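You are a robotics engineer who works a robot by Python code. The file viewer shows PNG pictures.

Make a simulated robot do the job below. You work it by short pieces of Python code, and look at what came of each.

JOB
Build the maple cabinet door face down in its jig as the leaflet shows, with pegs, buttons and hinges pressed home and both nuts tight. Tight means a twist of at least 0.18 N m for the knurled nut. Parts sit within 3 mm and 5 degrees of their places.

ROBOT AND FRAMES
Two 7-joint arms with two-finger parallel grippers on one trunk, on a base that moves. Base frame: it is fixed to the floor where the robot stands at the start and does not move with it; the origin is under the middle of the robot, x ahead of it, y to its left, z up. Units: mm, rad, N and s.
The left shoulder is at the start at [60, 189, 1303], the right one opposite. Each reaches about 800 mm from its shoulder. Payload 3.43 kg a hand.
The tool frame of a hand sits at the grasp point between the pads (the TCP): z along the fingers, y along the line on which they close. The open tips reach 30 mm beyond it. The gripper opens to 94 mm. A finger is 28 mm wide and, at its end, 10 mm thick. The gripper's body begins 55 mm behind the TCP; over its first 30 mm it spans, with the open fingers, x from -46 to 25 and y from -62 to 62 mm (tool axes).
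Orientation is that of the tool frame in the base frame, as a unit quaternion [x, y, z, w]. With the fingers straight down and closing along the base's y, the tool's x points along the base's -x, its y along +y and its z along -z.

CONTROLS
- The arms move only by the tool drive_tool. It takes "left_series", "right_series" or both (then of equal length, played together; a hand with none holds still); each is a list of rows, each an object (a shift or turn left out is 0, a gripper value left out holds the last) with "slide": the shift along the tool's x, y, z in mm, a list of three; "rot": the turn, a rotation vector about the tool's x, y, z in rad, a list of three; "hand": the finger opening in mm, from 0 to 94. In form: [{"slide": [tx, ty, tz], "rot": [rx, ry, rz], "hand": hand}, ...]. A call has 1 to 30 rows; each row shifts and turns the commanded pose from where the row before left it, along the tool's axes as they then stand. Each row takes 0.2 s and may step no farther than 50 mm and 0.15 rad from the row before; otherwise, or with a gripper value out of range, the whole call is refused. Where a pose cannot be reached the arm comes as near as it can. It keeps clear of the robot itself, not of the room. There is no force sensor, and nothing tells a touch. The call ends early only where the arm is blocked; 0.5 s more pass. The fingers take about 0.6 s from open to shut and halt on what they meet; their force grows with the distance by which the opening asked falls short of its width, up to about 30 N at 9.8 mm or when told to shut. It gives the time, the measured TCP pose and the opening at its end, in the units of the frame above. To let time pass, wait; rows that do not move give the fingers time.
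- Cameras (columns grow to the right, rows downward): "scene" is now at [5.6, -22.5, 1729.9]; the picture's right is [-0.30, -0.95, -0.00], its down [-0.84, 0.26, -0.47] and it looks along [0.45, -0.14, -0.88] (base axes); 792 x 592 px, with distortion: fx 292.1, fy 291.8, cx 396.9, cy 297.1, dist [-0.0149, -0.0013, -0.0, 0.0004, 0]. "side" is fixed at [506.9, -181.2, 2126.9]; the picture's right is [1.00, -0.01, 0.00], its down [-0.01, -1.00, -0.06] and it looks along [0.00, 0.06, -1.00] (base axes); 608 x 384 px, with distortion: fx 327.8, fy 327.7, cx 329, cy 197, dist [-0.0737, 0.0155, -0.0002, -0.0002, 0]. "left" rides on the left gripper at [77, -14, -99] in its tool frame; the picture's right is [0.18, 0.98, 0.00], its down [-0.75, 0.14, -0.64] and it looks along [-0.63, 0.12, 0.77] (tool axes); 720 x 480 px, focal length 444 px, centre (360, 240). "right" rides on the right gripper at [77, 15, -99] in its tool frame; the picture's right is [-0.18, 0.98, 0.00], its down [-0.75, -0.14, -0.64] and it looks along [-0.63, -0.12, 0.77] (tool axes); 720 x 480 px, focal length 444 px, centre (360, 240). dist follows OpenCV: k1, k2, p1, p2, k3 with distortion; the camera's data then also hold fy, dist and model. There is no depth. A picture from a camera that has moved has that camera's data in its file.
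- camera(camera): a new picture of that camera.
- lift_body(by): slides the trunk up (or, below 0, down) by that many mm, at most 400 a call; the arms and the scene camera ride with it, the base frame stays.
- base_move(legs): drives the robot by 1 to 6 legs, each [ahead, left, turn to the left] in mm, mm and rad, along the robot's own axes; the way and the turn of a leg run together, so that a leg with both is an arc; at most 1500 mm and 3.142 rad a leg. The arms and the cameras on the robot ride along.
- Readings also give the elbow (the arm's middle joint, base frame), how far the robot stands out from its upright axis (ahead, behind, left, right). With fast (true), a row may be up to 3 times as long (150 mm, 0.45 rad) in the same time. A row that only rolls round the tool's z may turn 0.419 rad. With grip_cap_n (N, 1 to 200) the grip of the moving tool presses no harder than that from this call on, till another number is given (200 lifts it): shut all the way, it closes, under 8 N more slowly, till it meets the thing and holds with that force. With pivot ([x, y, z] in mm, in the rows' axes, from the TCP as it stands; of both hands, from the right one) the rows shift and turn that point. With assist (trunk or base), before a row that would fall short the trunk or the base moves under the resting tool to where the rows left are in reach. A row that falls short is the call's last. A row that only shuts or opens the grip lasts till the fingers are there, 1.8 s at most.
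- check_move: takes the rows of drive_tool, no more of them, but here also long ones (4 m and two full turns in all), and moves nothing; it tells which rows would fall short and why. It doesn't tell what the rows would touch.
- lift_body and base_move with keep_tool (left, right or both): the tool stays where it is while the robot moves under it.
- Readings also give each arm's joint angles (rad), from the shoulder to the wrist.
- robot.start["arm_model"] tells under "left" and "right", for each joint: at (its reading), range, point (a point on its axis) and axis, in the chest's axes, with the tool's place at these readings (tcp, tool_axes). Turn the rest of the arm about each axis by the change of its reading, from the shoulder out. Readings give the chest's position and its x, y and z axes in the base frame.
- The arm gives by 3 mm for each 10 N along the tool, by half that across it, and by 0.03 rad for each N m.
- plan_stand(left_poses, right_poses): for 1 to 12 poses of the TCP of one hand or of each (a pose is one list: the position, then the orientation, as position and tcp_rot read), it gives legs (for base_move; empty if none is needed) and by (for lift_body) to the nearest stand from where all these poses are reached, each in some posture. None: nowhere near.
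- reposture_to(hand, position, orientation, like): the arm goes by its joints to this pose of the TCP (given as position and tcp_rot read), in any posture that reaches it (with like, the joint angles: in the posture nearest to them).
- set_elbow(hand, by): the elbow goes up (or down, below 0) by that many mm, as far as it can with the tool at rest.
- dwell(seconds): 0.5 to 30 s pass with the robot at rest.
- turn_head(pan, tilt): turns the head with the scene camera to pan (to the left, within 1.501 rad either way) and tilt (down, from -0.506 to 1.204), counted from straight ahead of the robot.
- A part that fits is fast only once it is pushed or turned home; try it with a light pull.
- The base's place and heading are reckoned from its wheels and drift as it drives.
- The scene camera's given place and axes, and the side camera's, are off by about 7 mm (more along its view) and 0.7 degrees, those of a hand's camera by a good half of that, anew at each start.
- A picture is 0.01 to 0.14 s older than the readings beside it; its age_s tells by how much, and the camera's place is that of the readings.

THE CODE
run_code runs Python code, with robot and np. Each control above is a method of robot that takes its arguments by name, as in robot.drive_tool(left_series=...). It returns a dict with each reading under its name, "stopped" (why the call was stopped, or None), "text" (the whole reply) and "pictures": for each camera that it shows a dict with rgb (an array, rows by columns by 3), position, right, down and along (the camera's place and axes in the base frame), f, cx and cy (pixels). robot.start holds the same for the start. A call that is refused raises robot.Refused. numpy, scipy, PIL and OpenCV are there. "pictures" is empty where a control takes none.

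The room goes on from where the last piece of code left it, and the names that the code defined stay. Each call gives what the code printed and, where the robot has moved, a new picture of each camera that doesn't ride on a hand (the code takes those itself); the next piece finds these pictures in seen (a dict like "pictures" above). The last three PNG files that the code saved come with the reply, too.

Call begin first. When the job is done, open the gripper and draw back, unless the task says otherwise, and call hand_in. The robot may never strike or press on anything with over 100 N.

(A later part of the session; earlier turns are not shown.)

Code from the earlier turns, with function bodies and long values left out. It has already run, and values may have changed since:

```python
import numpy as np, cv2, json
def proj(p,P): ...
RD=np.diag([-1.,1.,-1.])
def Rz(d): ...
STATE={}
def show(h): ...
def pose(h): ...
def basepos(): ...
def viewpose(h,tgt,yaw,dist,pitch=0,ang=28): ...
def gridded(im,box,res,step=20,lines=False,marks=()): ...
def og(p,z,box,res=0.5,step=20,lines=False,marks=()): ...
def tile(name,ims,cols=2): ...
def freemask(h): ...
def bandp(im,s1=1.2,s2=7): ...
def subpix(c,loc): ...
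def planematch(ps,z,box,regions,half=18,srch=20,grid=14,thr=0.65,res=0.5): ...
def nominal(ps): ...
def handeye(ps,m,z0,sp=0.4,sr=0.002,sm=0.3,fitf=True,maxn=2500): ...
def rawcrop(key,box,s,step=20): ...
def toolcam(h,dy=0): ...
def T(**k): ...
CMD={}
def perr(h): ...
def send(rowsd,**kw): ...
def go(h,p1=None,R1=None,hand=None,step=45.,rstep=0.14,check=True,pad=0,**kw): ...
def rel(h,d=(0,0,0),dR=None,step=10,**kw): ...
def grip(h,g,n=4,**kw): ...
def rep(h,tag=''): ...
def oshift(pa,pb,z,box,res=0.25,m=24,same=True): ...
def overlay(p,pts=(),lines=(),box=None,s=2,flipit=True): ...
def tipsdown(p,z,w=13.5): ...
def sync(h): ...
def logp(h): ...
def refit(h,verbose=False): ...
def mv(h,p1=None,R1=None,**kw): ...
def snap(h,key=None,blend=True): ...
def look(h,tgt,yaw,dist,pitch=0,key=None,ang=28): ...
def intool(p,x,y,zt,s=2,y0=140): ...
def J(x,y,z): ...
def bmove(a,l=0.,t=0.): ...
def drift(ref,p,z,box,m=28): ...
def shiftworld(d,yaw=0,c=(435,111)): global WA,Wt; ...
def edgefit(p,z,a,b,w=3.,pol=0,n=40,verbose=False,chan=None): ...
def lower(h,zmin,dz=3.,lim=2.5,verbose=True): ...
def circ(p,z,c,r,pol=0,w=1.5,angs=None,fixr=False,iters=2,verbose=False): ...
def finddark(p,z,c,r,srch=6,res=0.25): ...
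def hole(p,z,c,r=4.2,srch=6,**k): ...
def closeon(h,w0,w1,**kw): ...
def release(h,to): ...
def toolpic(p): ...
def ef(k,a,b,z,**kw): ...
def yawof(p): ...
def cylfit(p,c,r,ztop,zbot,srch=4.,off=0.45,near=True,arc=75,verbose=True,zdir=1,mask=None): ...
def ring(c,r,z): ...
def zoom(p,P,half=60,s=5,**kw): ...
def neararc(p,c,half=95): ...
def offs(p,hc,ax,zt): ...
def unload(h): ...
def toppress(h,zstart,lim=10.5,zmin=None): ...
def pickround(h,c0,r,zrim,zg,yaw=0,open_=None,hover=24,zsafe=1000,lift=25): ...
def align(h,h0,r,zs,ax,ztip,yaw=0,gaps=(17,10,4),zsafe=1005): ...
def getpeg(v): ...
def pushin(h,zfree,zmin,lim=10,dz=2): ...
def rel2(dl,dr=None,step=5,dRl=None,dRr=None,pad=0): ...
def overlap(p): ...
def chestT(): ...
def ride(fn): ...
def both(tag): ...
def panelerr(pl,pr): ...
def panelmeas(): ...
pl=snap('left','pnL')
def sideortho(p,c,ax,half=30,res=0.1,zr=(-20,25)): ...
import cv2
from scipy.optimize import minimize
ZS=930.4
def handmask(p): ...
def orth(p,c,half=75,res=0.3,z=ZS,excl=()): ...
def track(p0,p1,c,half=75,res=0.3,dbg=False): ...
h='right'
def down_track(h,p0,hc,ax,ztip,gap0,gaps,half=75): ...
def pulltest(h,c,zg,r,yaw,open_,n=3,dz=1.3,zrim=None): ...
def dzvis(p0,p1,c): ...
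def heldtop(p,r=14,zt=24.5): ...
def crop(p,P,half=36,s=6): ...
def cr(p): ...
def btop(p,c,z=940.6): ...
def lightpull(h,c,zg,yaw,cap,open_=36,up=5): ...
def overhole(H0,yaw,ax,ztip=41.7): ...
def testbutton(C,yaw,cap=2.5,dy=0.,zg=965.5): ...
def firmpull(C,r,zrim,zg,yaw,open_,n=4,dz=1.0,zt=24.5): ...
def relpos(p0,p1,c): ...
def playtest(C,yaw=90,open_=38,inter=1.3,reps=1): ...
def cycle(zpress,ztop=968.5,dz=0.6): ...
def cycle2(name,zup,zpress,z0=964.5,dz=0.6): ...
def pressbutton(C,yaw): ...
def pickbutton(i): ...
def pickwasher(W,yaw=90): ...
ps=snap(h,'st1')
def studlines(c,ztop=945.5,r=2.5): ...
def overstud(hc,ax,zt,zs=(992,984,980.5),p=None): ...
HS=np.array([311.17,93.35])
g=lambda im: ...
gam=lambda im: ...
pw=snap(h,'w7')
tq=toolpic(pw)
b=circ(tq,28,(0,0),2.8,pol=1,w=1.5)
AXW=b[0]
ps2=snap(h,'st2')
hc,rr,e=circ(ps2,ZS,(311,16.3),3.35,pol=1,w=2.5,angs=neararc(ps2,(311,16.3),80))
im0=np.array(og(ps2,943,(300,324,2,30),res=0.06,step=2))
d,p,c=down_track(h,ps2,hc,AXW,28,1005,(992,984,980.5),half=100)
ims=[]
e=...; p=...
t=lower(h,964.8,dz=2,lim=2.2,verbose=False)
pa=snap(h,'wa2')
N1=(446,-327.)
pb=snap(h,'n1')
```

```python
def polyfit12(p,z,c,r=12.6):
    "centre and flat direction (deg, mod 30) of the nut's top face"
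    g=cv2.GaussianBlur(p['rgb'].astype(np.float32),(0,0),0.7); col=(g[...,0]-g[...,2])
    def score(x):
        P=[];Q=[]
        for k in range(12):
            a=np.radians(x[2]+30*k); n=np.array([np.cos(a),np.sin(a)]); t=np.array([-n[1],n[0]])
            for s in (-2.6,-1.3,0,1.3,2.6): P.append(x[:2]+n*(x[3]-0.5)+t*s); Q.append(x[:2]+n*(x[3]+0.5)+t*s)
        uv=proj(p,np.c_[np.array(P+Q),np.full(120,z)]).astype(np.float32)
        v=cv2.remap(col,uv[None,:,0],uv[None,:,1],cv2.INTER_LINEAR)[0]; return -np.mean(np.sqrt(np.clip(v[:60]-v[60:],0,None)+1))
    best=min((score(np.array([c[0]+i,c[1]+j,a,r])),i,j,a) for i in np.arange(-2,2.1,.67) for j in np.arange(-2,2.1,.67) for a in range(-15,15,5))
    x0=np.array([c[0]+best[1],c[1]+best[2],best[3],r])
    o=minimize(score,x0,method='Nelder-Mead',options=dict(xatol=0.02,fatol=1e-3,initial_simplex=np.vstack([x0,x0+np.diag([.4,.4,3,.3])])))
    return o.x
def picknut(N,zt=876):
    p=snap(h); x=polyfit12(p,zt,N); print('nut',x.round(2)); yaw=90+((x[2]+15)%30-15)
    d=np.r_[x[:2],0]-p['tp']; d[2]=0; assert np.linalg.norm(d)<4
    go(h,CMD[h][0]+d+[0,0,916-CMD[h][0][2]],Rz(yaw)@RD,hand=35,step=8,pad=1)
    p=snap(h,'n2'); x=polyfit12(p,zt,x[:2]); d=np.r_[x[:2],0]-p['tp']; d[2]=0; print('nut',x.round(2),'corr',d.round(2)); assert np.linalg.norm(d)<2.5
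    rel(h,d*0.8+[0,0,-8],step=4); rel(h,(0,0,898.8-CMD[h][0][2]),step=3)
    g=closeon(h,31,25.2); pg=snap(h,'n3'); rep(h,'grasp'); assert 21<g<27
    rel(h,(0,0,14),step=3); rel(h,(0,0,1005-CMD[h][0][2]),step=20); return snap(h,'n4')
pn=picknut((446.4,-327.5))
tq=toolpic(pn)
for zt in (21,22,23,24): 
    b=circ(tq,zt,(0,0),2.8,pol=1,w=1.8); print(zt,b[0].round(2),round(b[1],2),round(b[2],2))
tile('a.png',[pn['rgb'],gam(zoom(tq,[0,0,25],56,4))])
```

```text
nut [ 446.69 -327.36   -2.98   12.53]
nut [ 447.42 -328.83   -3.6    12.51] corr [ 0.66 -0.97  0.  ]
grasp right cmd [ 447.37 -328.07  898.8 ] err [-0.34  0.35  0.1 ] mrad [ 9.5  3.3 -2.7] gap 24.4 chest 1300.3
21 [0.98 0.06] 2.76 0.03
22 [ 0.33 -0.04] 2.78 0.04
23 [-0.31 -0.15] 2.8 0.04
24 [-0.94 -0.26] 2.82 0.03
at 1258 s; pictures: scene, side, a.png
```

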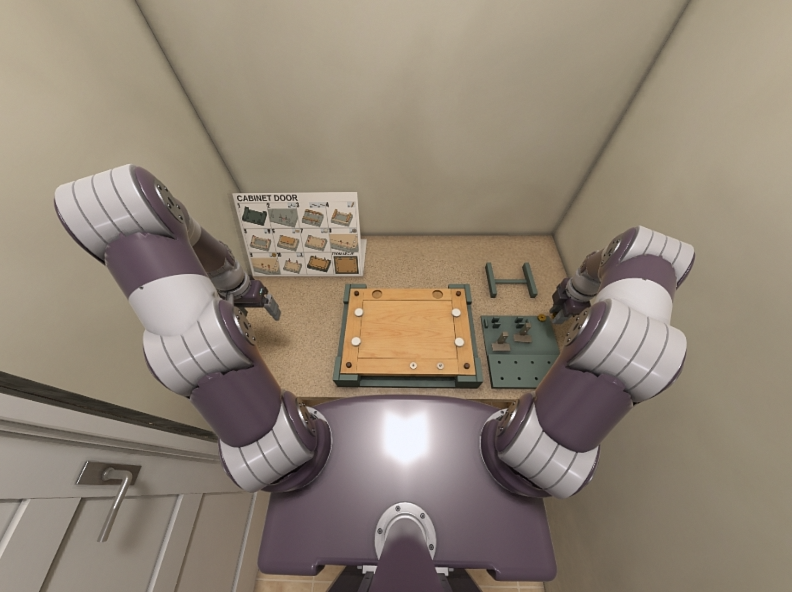

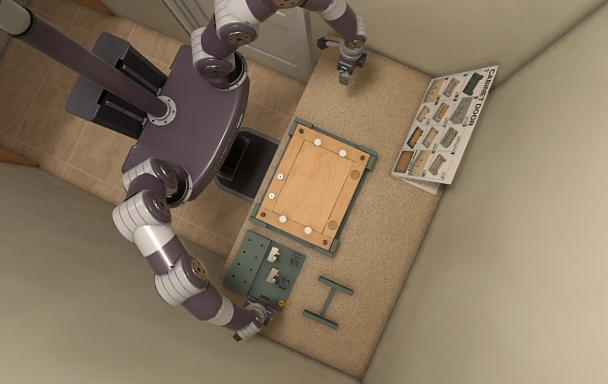

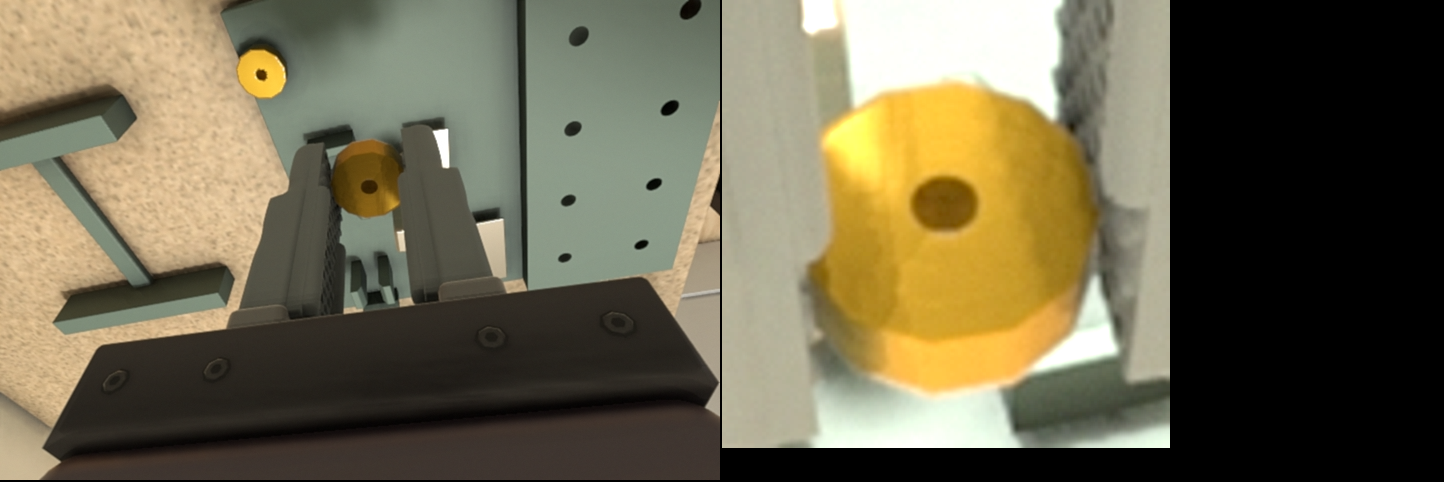

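```python
AXN=(-0.35,-0.15)
mv(h,np.array([380,-120,1030.]),Rz(90)@RD)
mv(h,np.array([311.2,93.2,1008.]),Rz(90)@RD,pad=1); pn1=snap(h,'st3')
c,q=track(ps,pn1,HS,half=100); print(c)
w=circ(pn1,934.8,c,9.65,pol=0,w=1.5,angs=np.r_[neararc(pn1,c,110)]); print('washer',w)
tile('a.png',[gam(np.array(og(pn1,943,(300,324,76,104),res=0.06,step=2))),gam(zoom(pn1,[*c,940],40,6,lines=[ring(c,2.5,943),ring(c,2.8,934.8)]))])
show(h); print(STATE["right joints allow a turn about the tool's z of"])
```

```text
track shift [ 0.64 -0.3 ] scale%% -0.36 ncc 0.98
[311.84  93.22]
washer (array([312.04,  93.07]), np.float64(9.586630264598982), np.float64(0.04060636890576319))
right p [ 311.55   93.18 1008.7 ] z [-0.004, 0.0, -1.0] y [-1.0, 0.006, 0.004] gap 24.4 q [-0.616, 0.216, 1.058, 1.658, 0.005, 0.213, -0.958] elb [233.7, -62.7, 1470.3] chest z 1303.3
[3.84, -1.92]
at 1261 s; pictures: scene, side, a.png
```

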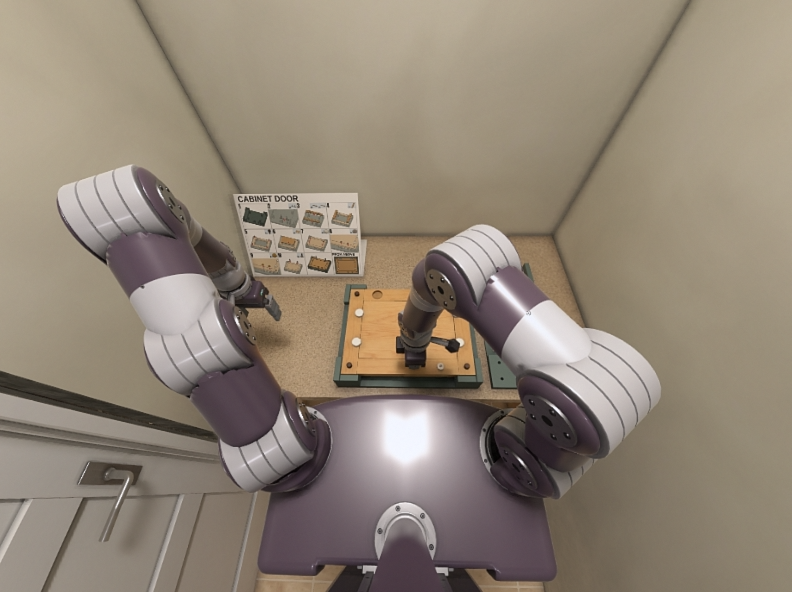

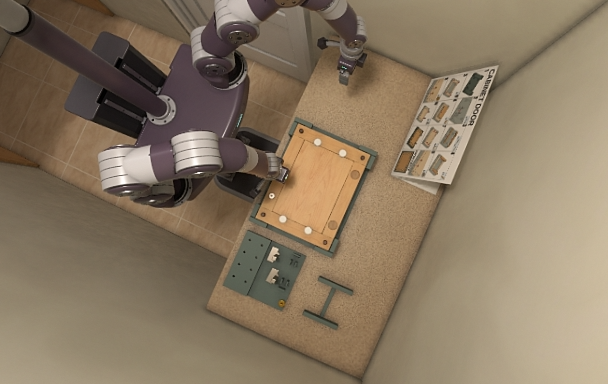

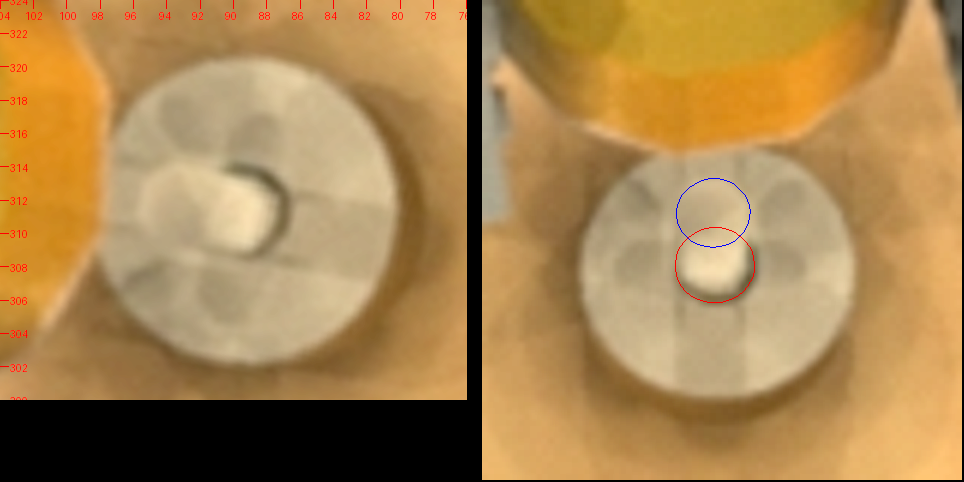

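```python
HN=np.array([311.75,93.15])
d,p,c=down_track(h,pn1,HN,AXN,23.3,1008,(993,985,981.5),half=100)
rel(h,d*0.7+[0,0,-1.5],step=2); pref=snap(h,'nref'); zref=CMD[h][0][2]; print(zref,pref['tp'])
ims=[]
for i in range(10):
    rel(h,(0,0,-1.2),step=2); p=snap(h); e=perr(h)[0]; x,q=dzvis(pref,p,c); print(round(CMD[h][0][2],1),e.round(1),'vis',x,'lag',round(x[2]-(CMD[h][0][2]-zref),1))
    if x[2]-(CMD[h][0][2]-zref)>1.6: break
tile('a.png',[gam(zoom(toolpic(pref),[0,0,25],56,4)),gam(zoom(toolpic(p),[0,0,25],56,4))])
```

```text
off [ 0.28 -0.41]
  track shift [-0.23  0.18] scale%% -0.1 ncc 0.98
 off [-0.56  0.58]
  track shift [0.19 0.59] scale%% 0.79 ncc 0.98
 off [0.32 0.29]
  track shift [-0.    0.68] scale%% -0.12 ncc 0.98
 final off [0.54 0.17] z 980.6
980.1223934510411 [311.69  93.09 980.06]
978.9 [ 0.5 -0.7 -1.1] vis [ 0.59  0.39 -1.27] lag -0.1
977.7 [ 0.7  0.2 -0.5] vis [-0.09  0.76 -2.43] lag -0.0
976.5 [-1.   0.1  0.2] vis [ 0.22  1.04 -3.52] lag 0.1
975.3 [ 0.4 -0.6 -0.5] vis [ 0.31  1.14 -4.94] lag -0.1
974.1 [-0.  -0.6 -0.4] vis [ 0.25  0.61 -5.75] lag 0.3
972.9 [-1.2  1.1 -0.2] vis [-0.13  0.32 -6.04] lag 1.2
971.7 [-1.2  1.1  0.9] vis [ 0.26  1.05 -7.72] lag 0.7
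970.5 [-1.2  1.1  2.1] vis [ 0.26  1.33 -7.73] lag 1.9
at 1269 s; pictures: scene, side, a.png
```

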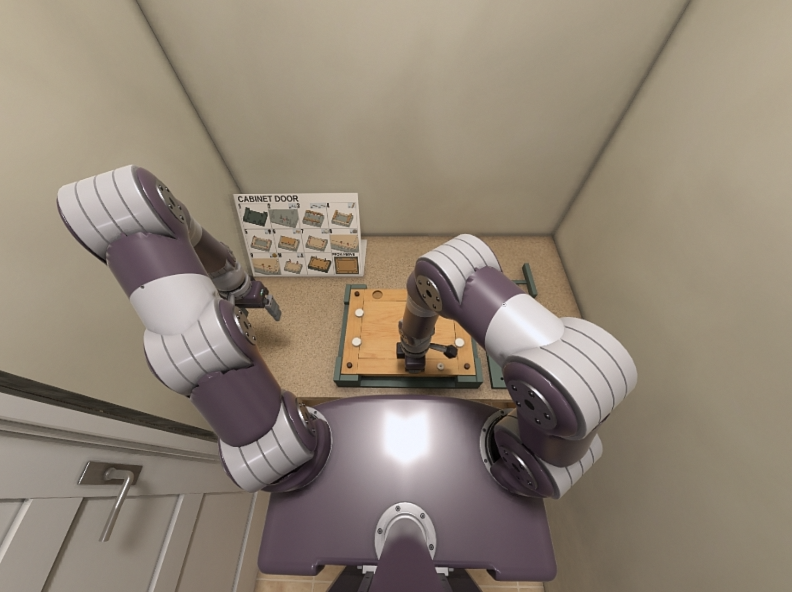

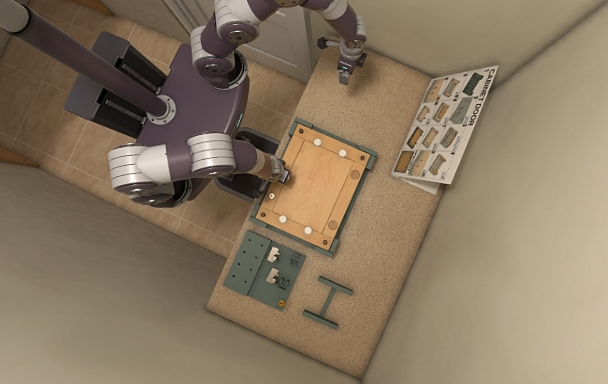

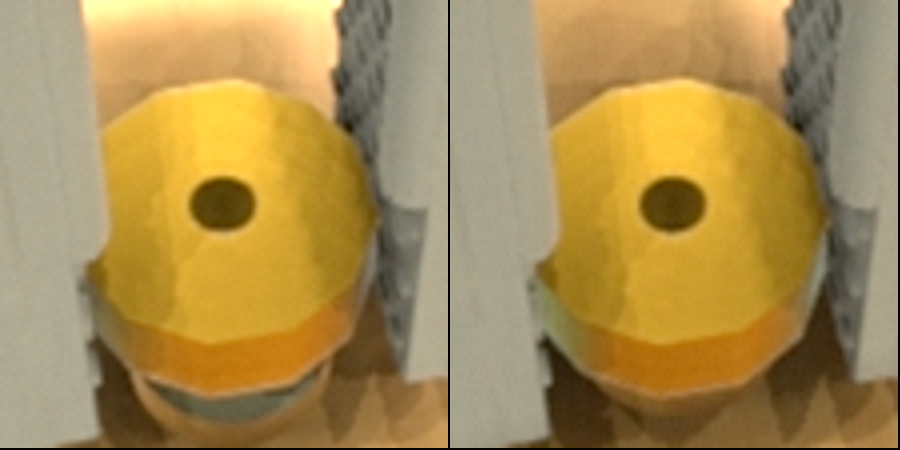

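```python
def yawerr(h): return perr(h)[1][2]
def j7(h): return STATE[h+'_joint angles'][6]
rel(h,(0,0,0.5),step=2)
for i in range(7):
    rel(h,(0,0,0),dR=Rz(-30),rstep=0.14); e,r=perr(h)
    print('j7 %.3f z %.1f'%(j7(h),pose(h)[0][2]),e.round(1),r.round(1),STATE[h+'_finger_gap'])
    if abs(r[2])>12: break
p=snap(h,'nt1'); tile('a.png',[p['rgb'],gam(zoom(toolpic(p),[0,0,25],56,4))])
print(STATE["right joints allow a turn about the tool's z of"])
```

```text
j7 -0.438 z 972.5 [-0.9  1.1  1.5] [-1.5  4.   1.8] 24.4
j7 0.086 z 972.5 [-0.8  1.   1.5] [-1.3  1.7  1.9] 24.4
j7 0.607 z 972.4 [-0.7  0.8  1.4] [-1.3  4.1  4.1] 24.4
j7 1.141 z 972.8 [-1.   0.2  1.8] [-2.3  0.4  5.4] 24.4
j7 1.688 z 972.8 [-1.4 -0.   1.8] [-1.3 -3.4  6.9] 24.4
j7 2.206 z 972.7 [-1.5  0.1  1.7] [-2.6 -0.2  1.2] 24.4
j7 2.723 z 972.5 [-0.   0.1  1.5] [-3.8  1.9 -0.1] 24.4
[3.142, -6.283]
at 1277 s; pictures: scene, side, a.png
```

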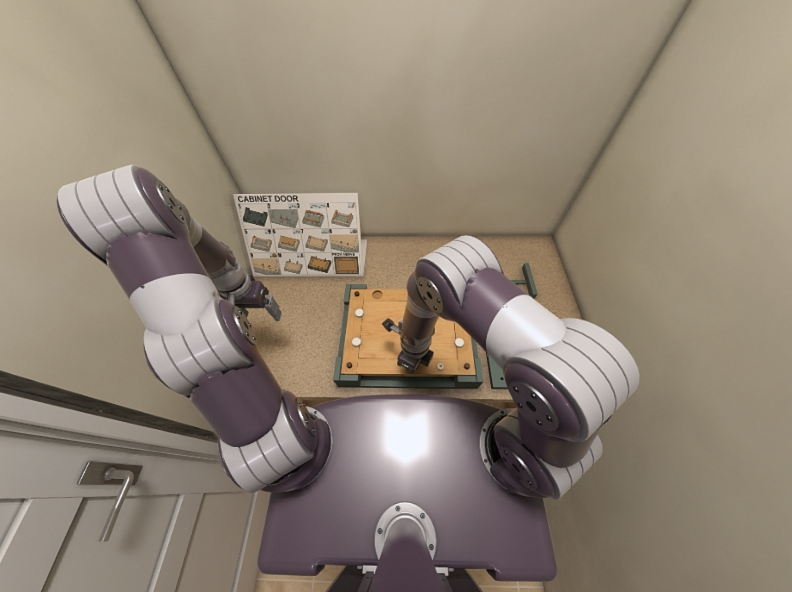

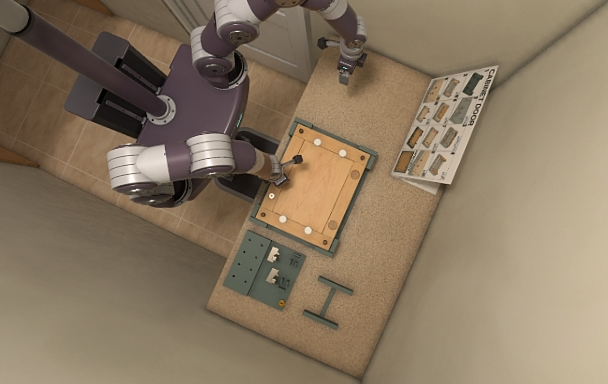

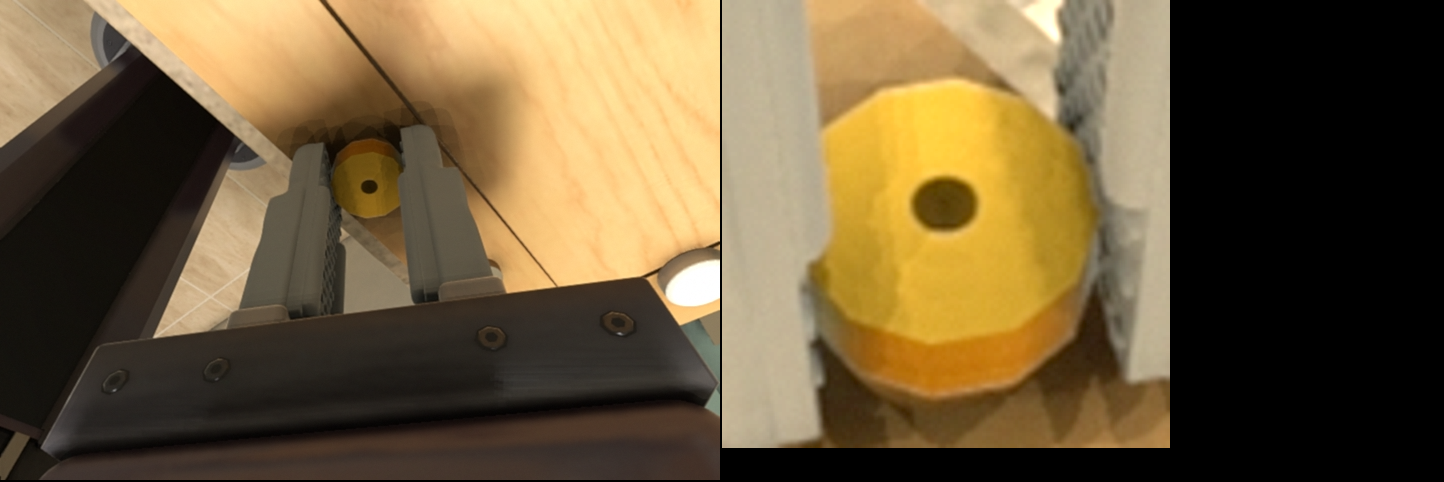

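```python
def curyaw(h):
    M=CMD[h][1]@RD.T; return np.degrees(np.arctan2(M[1,0],M[0,0]))
def roll(h,deg,rstep=0.3):
    "deg>0: clockwise from above"
    n=int(np.ceil(abs(deg)/100))
    for i in range(n): rel(h,(0,0,0),dR=Rz(-deg/n),rstep=rstep)
def nutheight(p,pref,c):
    x,q=dzvis(pref,p,c); tq=toolpic(p); f=polyfit12(tq,23.3,(0,0))
    return x,q,f
def stroke(zg,back=300,fw=300,chunk=30,lim=9,gripw=18.5,load=1.0,look=True):
    rel(h,(0,0,max(0,perr(h)[0][2]-0.5)),step=2); release(h,34); rel(h,(0,0,zg-CMD[h][0][2]),step=3)
    roll(h,-back,0.4); grip(h,28,n=1); grip(h,gripw,n=4); r0=perr(h)[1][2]; g0=STATE[h+'_finger_gap']
    rel(h,(0,0,-load),step=2); log=[]; done=0
    while done<fw:
        roll(h,chunk,0.27); done+=chunk; e,r=perr(h); log.append((float(round(r[2],0)),float(round(e[2],1)),STATE[h+'_finger_gap']))
        if look and abs(curyaw(h)-90)<5:
            p=snap(h,'nh'); x,q,f=nutheight(p,pref,HC); print(' hand over wood',x,q,'nut in hand',f.round(2),'=> nut z',round(x[2]-(f[0]+0.35)/0.64,2))
        if r[2]>lim+r0*0.5 or r[2]<-25: break
    print('start err %.0f gap %.1f turned %d j7 %.2f z %.1f'%(r0,g0,done,j7(h),pose(h)[0][2]),log); return done<fw
HC=HN
print(curyaw(h)); print(polyfit12(toolpic(pref),23.3,(0,0)))
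t=stroke(971.5)
p=snap(h,'nt1'); tile('a.png',[p['rgb'],gam(zoom(toolpic(p),[0,0,25],56,4))])
```

```text
-120.0200356730538
[-0.06 -0.26  4.82 12.6 ]
 hand over wood [ 0.77  3.05 -9.17] 0.96 nut in hand [-1.27 -0.32  0.89 12.73] => nut z -7.74
start err 2 gap 24.7 turned 300 j7 2.71 z 970.7 [(4.0, 0.3, 24.7), (-3.0, 0.2, 24.7), (-3.0, 0.1, 24.7), (-6.0, 0.1, 24.7), (-4.0, 0.0, 24.7), (-2.0, -0.1, 24.7), (-4.0, 0.4, 24.7), (-3.0, 0.3, 24.7), (-6.0, 0.2, 24.7), (-2.0, 0.2, 24.7)]
at 1295 s; pictures: scene, side, a.png
```

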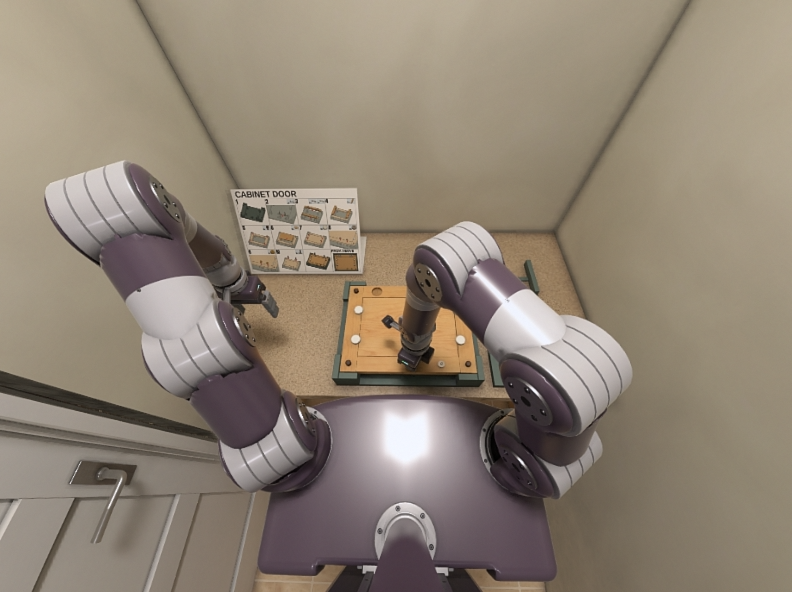

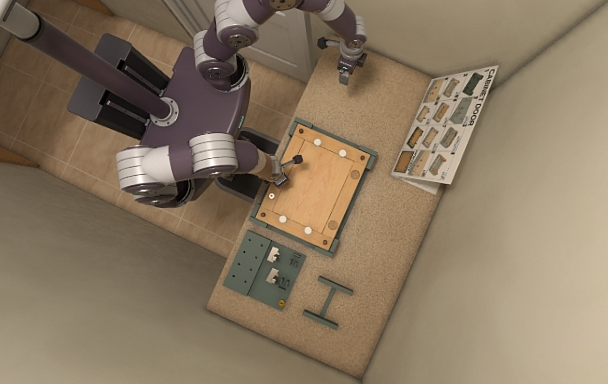

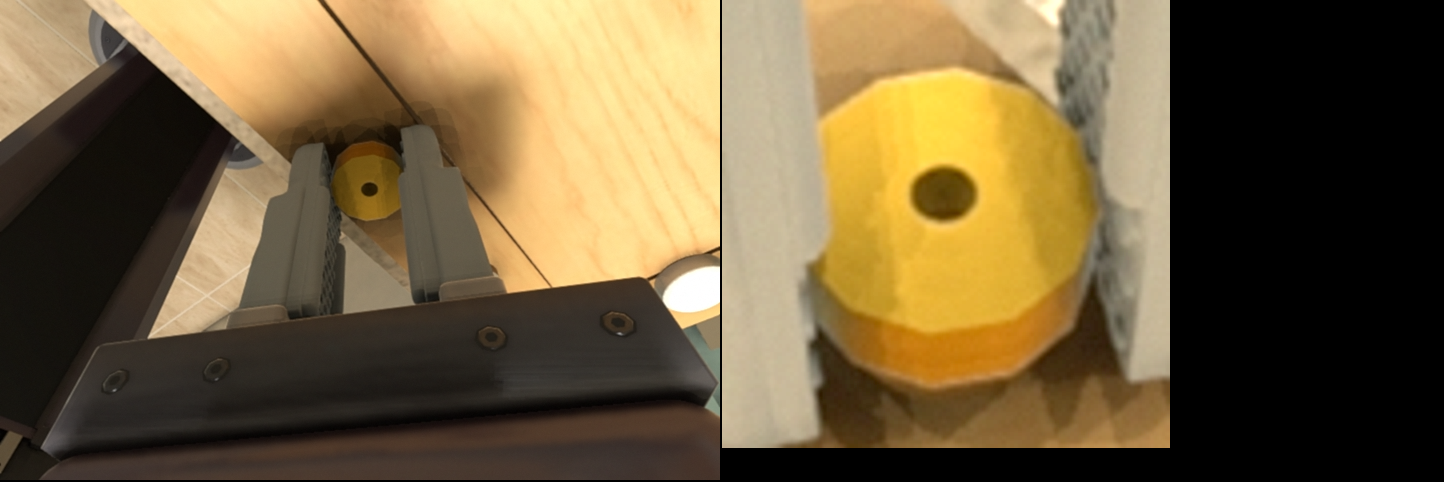

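```python
print(STATE['chest position'])
tgn=np.array([311.5,93.,937.])
pp,RR=viewpose('left',tgn,-80,310,pitch=48); print(pp, pp+RR@np.array([77,-14,-99]), [ float((pp+RR@np.array([x,y,32]))[2].round(1)) for x in (-13,15) for y in (-50,50)])
mv('left',np.array([330,400,1090.]),RR,hand=80)
mv('left',pp+[0,10,50],RR); mv('left',pp,RR,step=10,pad=1); show('left')
pl=snap('left','ns0')
def side(pl,c=(311.5,93.)):
    v=np.array(pl['position'][:2])-np.array(c); v/=np.linalg.norm(v); ax=(v[1],-v[0],0)
    return sideortho(pl,np.array([*c,ZS]),ax,half=24,res=0.1,zr=(-8,28))
tile('a.png',[pl['rgb'],side(pl)])
```

```text
[65.0, 99.0, 1284.5]
[ 244.13  254.89 1002.97] [ 208.62  375.65 1012.  ] [991.2, 991.2, 970.4, 970.4]
CHECK left hand would fall short: row 3, 5, 6 (row 3: joint 2, 3, 7 at its end (1 is at the shoulder); short by 9.0 mm and 0.017 rad; another posture of the arm reaches the last pose; with assist the robot looks for a place from which the rows are in reach)
Traceback (most recent call last):
  File "code167", line 5, in <module>
    mv('left',pp+[0,10,50],RR); mv('left',pp,RR,step=10,pad=1); show('left')
                                ~~^^^^^^^^^^^^^^^^^^^^^^^^^^^^
RuntimeError: unreachable
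at 1299 s; pictures: scene, side
```

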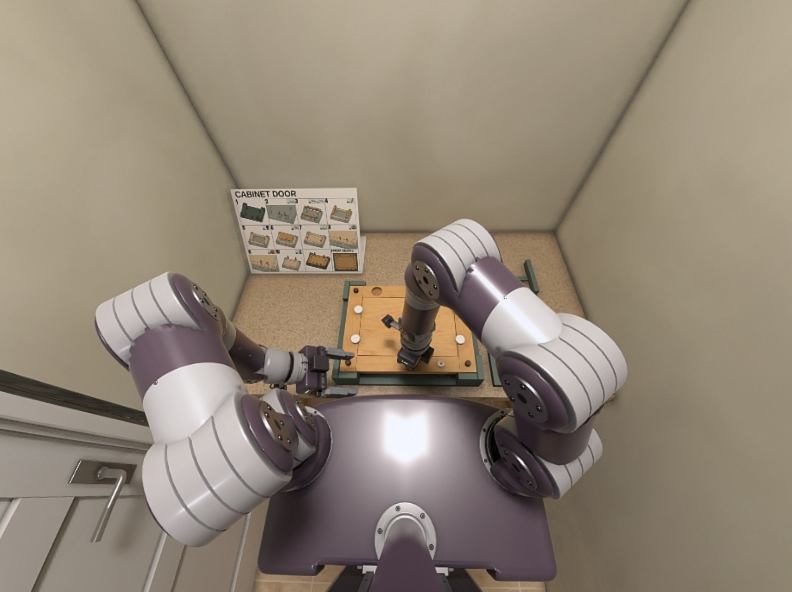

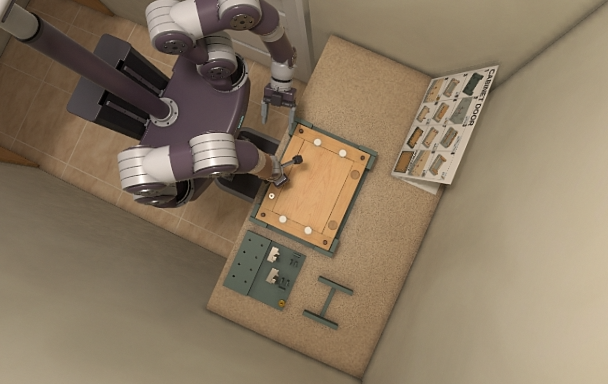

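```python
show('left'); rep(h)
def camplan(cam,yaw,pitch,tgt):
    _,RR=viewpose('left',tgt,yaw,300,pitch=pitch); pp=np.array(cam)-RR@np.array([77,-14,-99])
    v=RR.T@(np.array(tgt)-cam); a=v@np.array([-0.63,0.12,0.77])
    print('tcp',pp.round(0),'pixel',round(360+444*(v@np.array([0.18,0.98,0]))/a),round(240+444*(v@np.array([-0.75,0.14,-0.64]))/a),'tips z',round((pp+RR@np.array([15,0,32]))[2]))
    return pp,RR
pp,RR=camplan(np.array([340,390,1000.]),-88,52,tgn)
mv('left',np.array([360,300,1080.]),RR); mv('left',pp+[0,0,40],RR); mv('left',pp,RR,step=10,pad=1); show('left')
pl=snap('left','ns0')
def side(pl,c=(311.5,93.)):
    v=np.array(pl['position'][:2])-np.array(c); v/=np.linalg.norm(v); ax=(v[1],-v[0],0)
    return sideortho(pl,np.array([*c,ZS]),ax,half=24,res=0.1,zr=(-8,28))
tile('a.png',[pl['rgb'],side(pl)])
```

```text
left p [ 244.73  265.74 1052.9 ] z [0.127, -0.735, -0.666] y [0.984, 0.176, -0.006] gap 80.2 q [0.667, -0.304, 1.546, 1.789, 1.0, 0.897, -3.011] elb [308.2, 269.1, 1455.4] chest z 1284.6
 right cmd [311.77  93.63 970.5 ] err [ 0.38  0.15 -1.1 ] mrad [-2.5  0.4 -0.1] gap 24.7 chest 1284.6
tcp [ 358.  265. 1000.] pixel 265 117 tips z 968
left p [ 359.34  265.19 1000.8 ] z [0.027, -0.785, -0.619] y [0.999, 0.037, -0.003] gap 80.2 q [0.412, 0.525, 1.101, 1.414, 1.126, 0.942, -3.023] elb [435.2, 238.8, 1391.5] chest z 1299.4
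at 1302 s; pictures: scene, side, a.png
```

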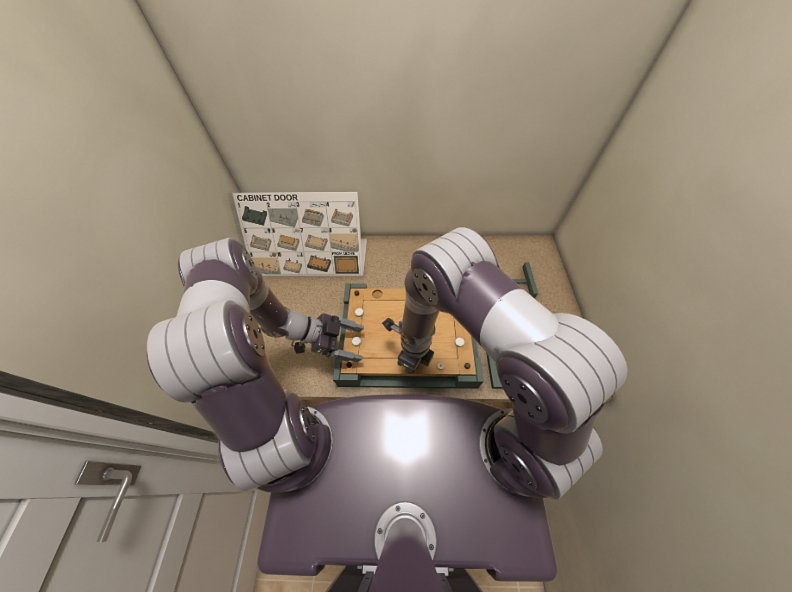

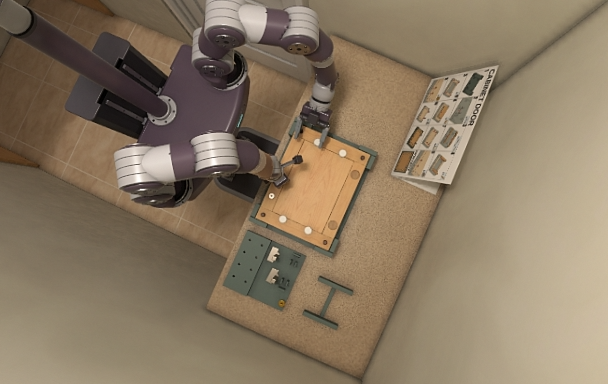

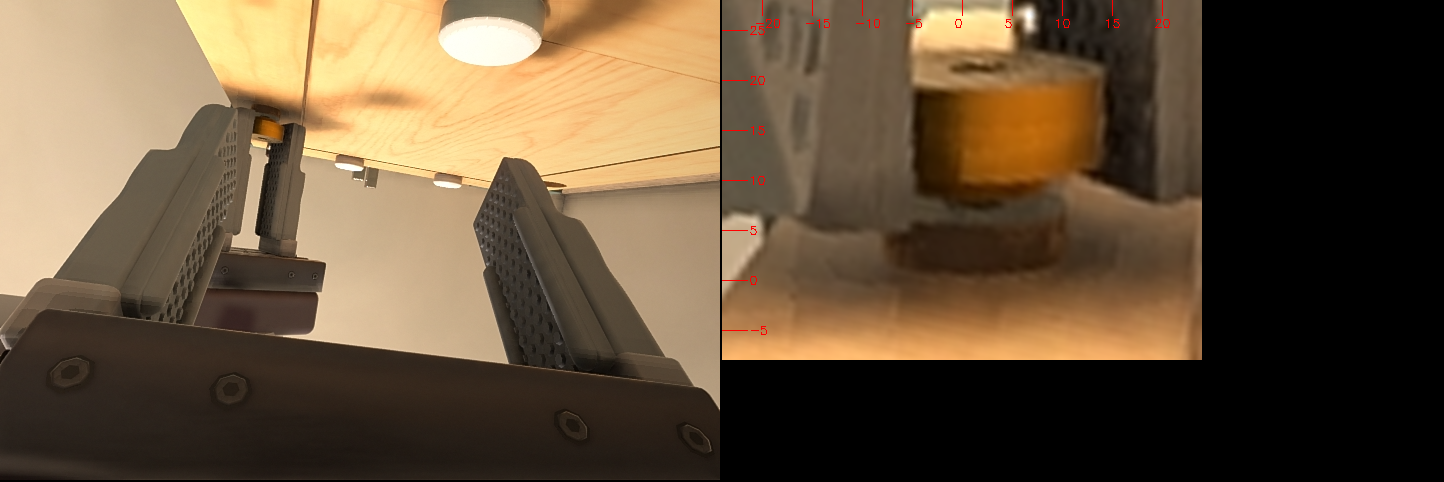

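```python
sv=[side(pl)]
for k in range(2):
    t=stroke(972,look=False,load=1.8); sv.append(side(snap('left')))
    if t: break
tile('a.png',sv,cols=3)
```

```text
start err 2 gap 24.7 turned 300 j7 1.82 z 970.3 [(4.0, 0.4, 24.7), (3.0, 0.4, 24.7), (-1.0, 0.7, 24.7), (-0.0, 0.6, 24.7), (-0.0, 0.5, 24.7), (-2.0, 0.5, 24.7), (2.0, 0.3, 24.7), (-3.0, 0.3, 24.7), (-3.0, 0.2, 24.7), (-4.0, 0.1, 24.7)]
start err -2 gap 24.3 turned 300 j7 2.11 z 970.1 [(4.0, 0.4, 24.3), (4.0, 0.3, 24.3), (6.0, 0.2, 24.3), (2.0, 0.1, 24.3), (-0.0, 0.1, 24.3), (-6.0, 0.3, 24.3), (-5.0, 0.1, 24.3), (-6.0, 0.0, 24.3), (1.0, -0.1, 24.3), (-2.0, -0.1, 24.3)]
at 1338 s; pictures: scene, side, a.png
```

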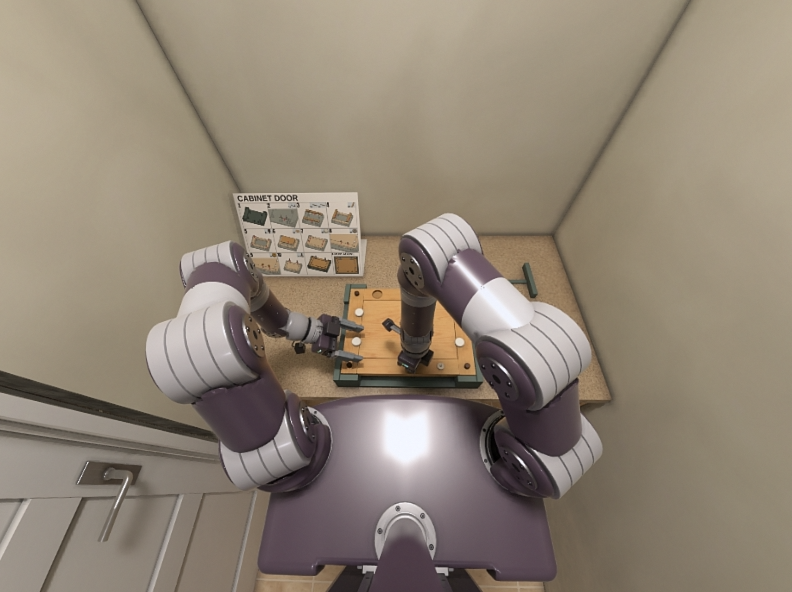

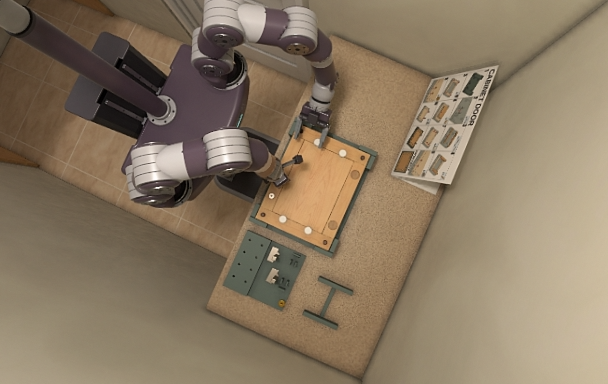

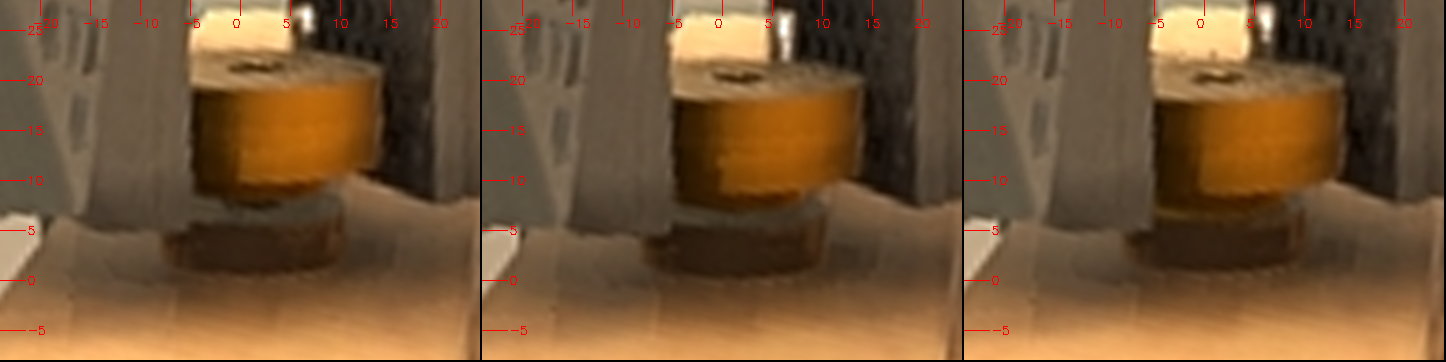

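```python
sv=[sv[-1]]
for k in range(3):
    t=stroke(971,look=False,load=1.5); sv.append(side(snap('left')))
    if t: break
p=snap(h); print(polyfit12(toolpic(p),22.5,(0,0)))
tile('a.png',sv,cols=3)
```

```text
start err -4 gap 24.8 turned 300 j7 1.66 z 969.5 [(4.0, 0.4, 24.8), (3.0, 0.3, 24.8), (-3.0, 0.2, 24.8), (2.0, 0.2, 24.8), (-2.0, 0.1, 24.8), (6.0, 0.1, 24.8), (1.0, 0.2, 24.8), (1.0, 0.1, 24.8), (1.0, 0.0, 24.8), (8.0, 0.0, 24.8)]
start err -2 gap 24.6 turned 300 j7 1.73 z 968.7 [(2.0, 1.1, 24.9), (1.0, 1.0, 24.9), (4.0, 1.0, 24.9), (4.0, 0.9, 25.0), (-2.0, 0.2, 25.0), (2.0, 0.4, 25.0), (4.0, -1.0, 24.8), (3.0, -0.8, 24.8), (1.0, -0.8, 24.8), (2.0, -0.8, 24.8)]
start err -2 gap 24.1 turned 300 j7 1.58 z 968.4 [(4.0, -1.1, 24.6), (-0.0, -1.6, 24.6), (-3.0, -1.3, 24.6), (-6.0, -1.1, 24.7), (-4.0, -1.2, 24.9), (0.0, -1.0, 25.0), (-5.0, -1.3, 25.0), (-0.0, -0.9, 25.2), (4.0, -1.0, 25.2), (-2.0, -1.1, 25.1)]
[-0.36 -0.13  8.56 12.7 ]
at 1394 s; pictures: scene, side, a.png
```

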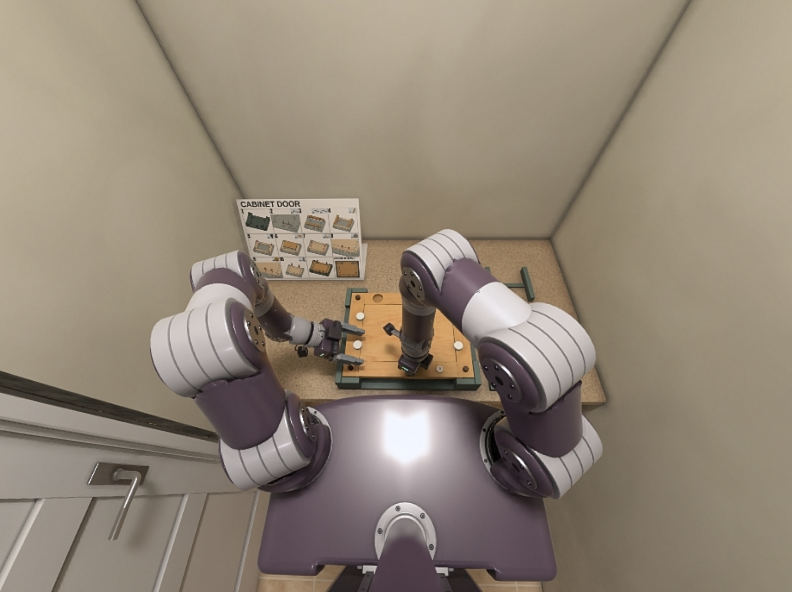

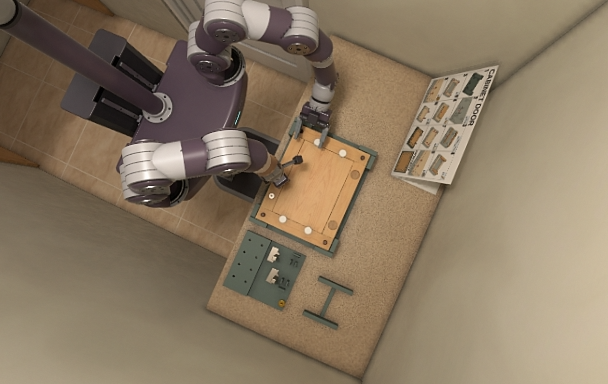

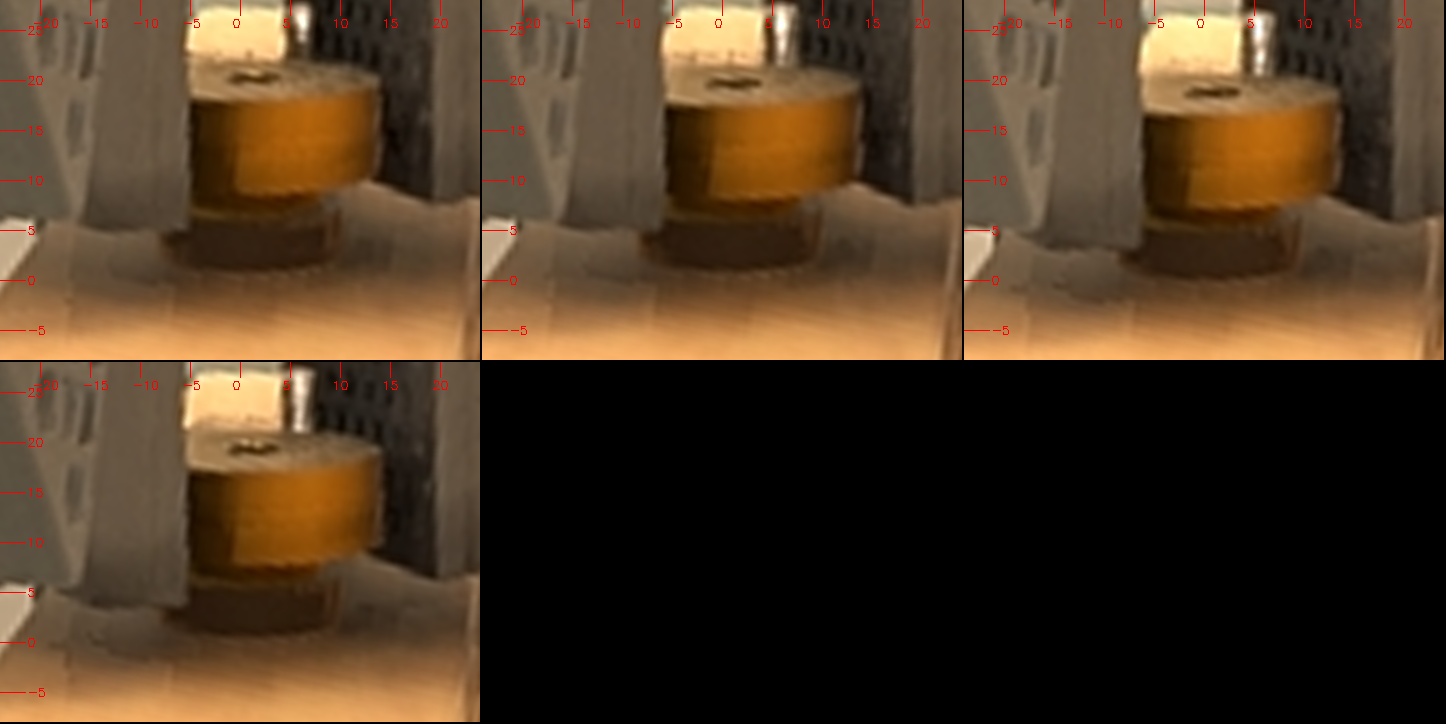

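```python
print(STATE['chest position'])
rel(h,(0,0,1.0),step=2); release(h,34); roll(h,-150,0.4)
p=snap(h); f=polyfit12(toolpic(p),22.5,(0,0)); print(f.round(2),curyaw(h),p['tp'])
a=(f[2]+15)%30-15
roll(h,a,0.2); p=snap(h); f=polyfit12(toolpic(p),22.5,(0,0)); print(f.round(2),curyaw(h))
tile('a.png',[p['rgb'],gam(zoom(toolpic(p),[0,0,25],56,4))])
```

```text
[64.3, 98.3, 1326.1]
[ 0.09 -0.    9.91 12.62] 29.979964326959664 [312.04  94.02 970.65]
[-0.34  0.46 -0.16 12.67] 20.070591358355777
at 1400 s; pictures: scene, side, a.png
```

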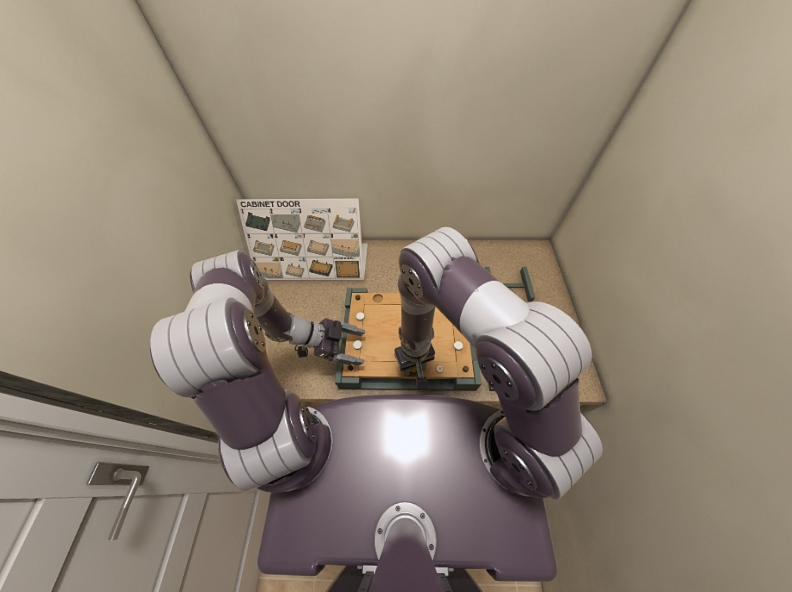

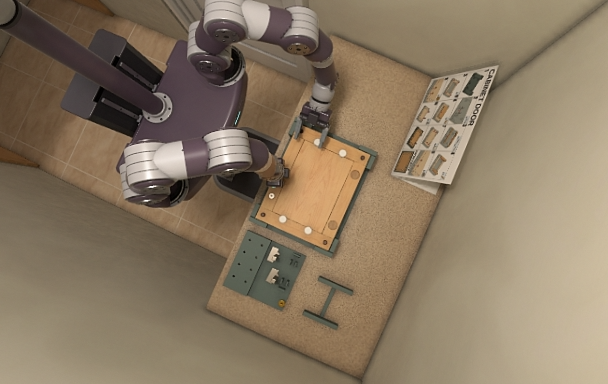

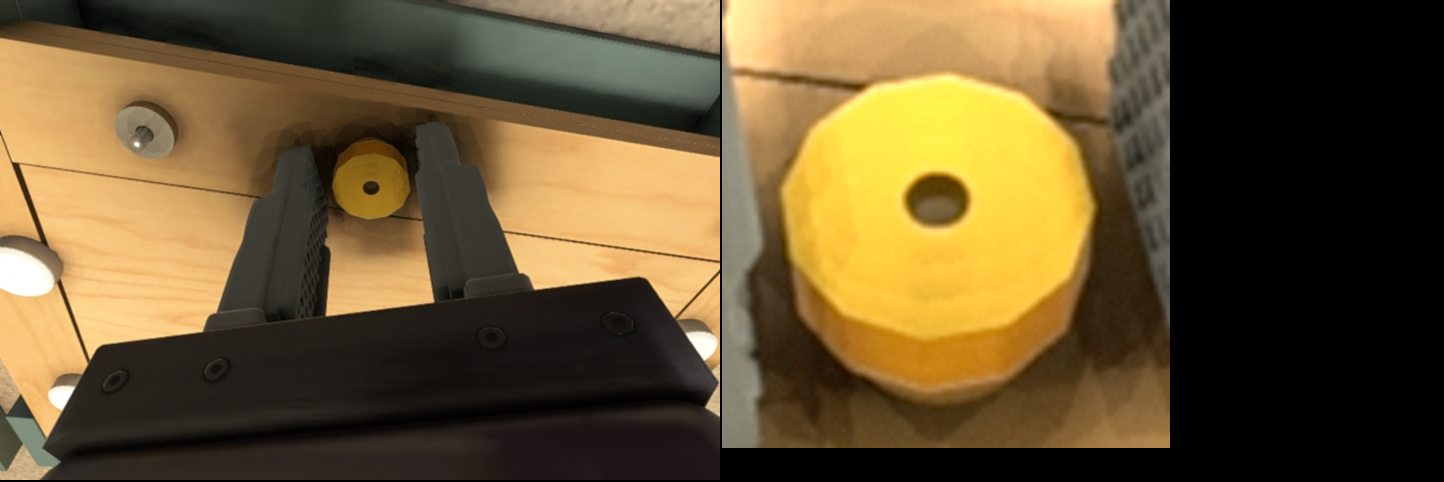

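```python
rel(h,(0,0,-1.5),step=2); grip(h,28,n=1); grip(h,0,n=4)
def nutang(p):
    f=polyfit12(toolpic(p),21,(0,0)); return (f[2]+15)%30-15
p=snap(h); print('start',round(nutang(p),1),perr(h)[1].round(1),STATE[h+'_finger_gap'],j7(h))
for i in range(10):
    roll(h,5,0.05); p=snap(h); print(5*(i+1),'nut in hand',round(nutang(p),1),perr(h)[1].round(1),perr(h)[0].round(1),STATE[h+'_finger_gap'],j7(h))
```

```text
start 3.1 [-3.   1.1  0.8] 24.4 0.328
5 nut in hand 2.7 [-3.7  3.1  9.9] [-0.2  0.1  0.6] 24.5 0.367
10 nut in hand 2.4 [-6.   4.6 10.8] [-0.1  0.3  0.6] 24.5 0.405
15 nut in hand -0.2 [1.5 0.6 3.1] [-0.2  0.2  0.5] 24.5 0.463
20 nut in hand -3.0 [-0.4  0.1 10.8] [-0.2  0.2  0.5] 24.5 0.503
25 nut in hand -1.1 [-0.4  0.2  9.7] [-1.6 -0.6 -1.5] 24.5 0.545
30 nut in hand -3.9 [ 1.4  2.4 15.9] [-1.6 -0.6 -1.5] 24.4 0.585
35 nut in hand -3.4 [ 1.5  2.4 12.7] [-1.5 -0.6 -1.5] 24.4 0.63
40 nut in hand -5.0 [-2.2 -3.8  3.8] [-1.5 -0.5 -1.5] 24.4 0.677
45 nut in hand -7.1 [-2.3  0.3  6. ] [-1.4 -0.5 -1.5] 25.1 0.717
50 nut in hand -14.7 [1.8 2.2 6.5] [-1.4 -0.5 -1.7] 25.2 0.768
at 1409 s; pictures: scene, side
```

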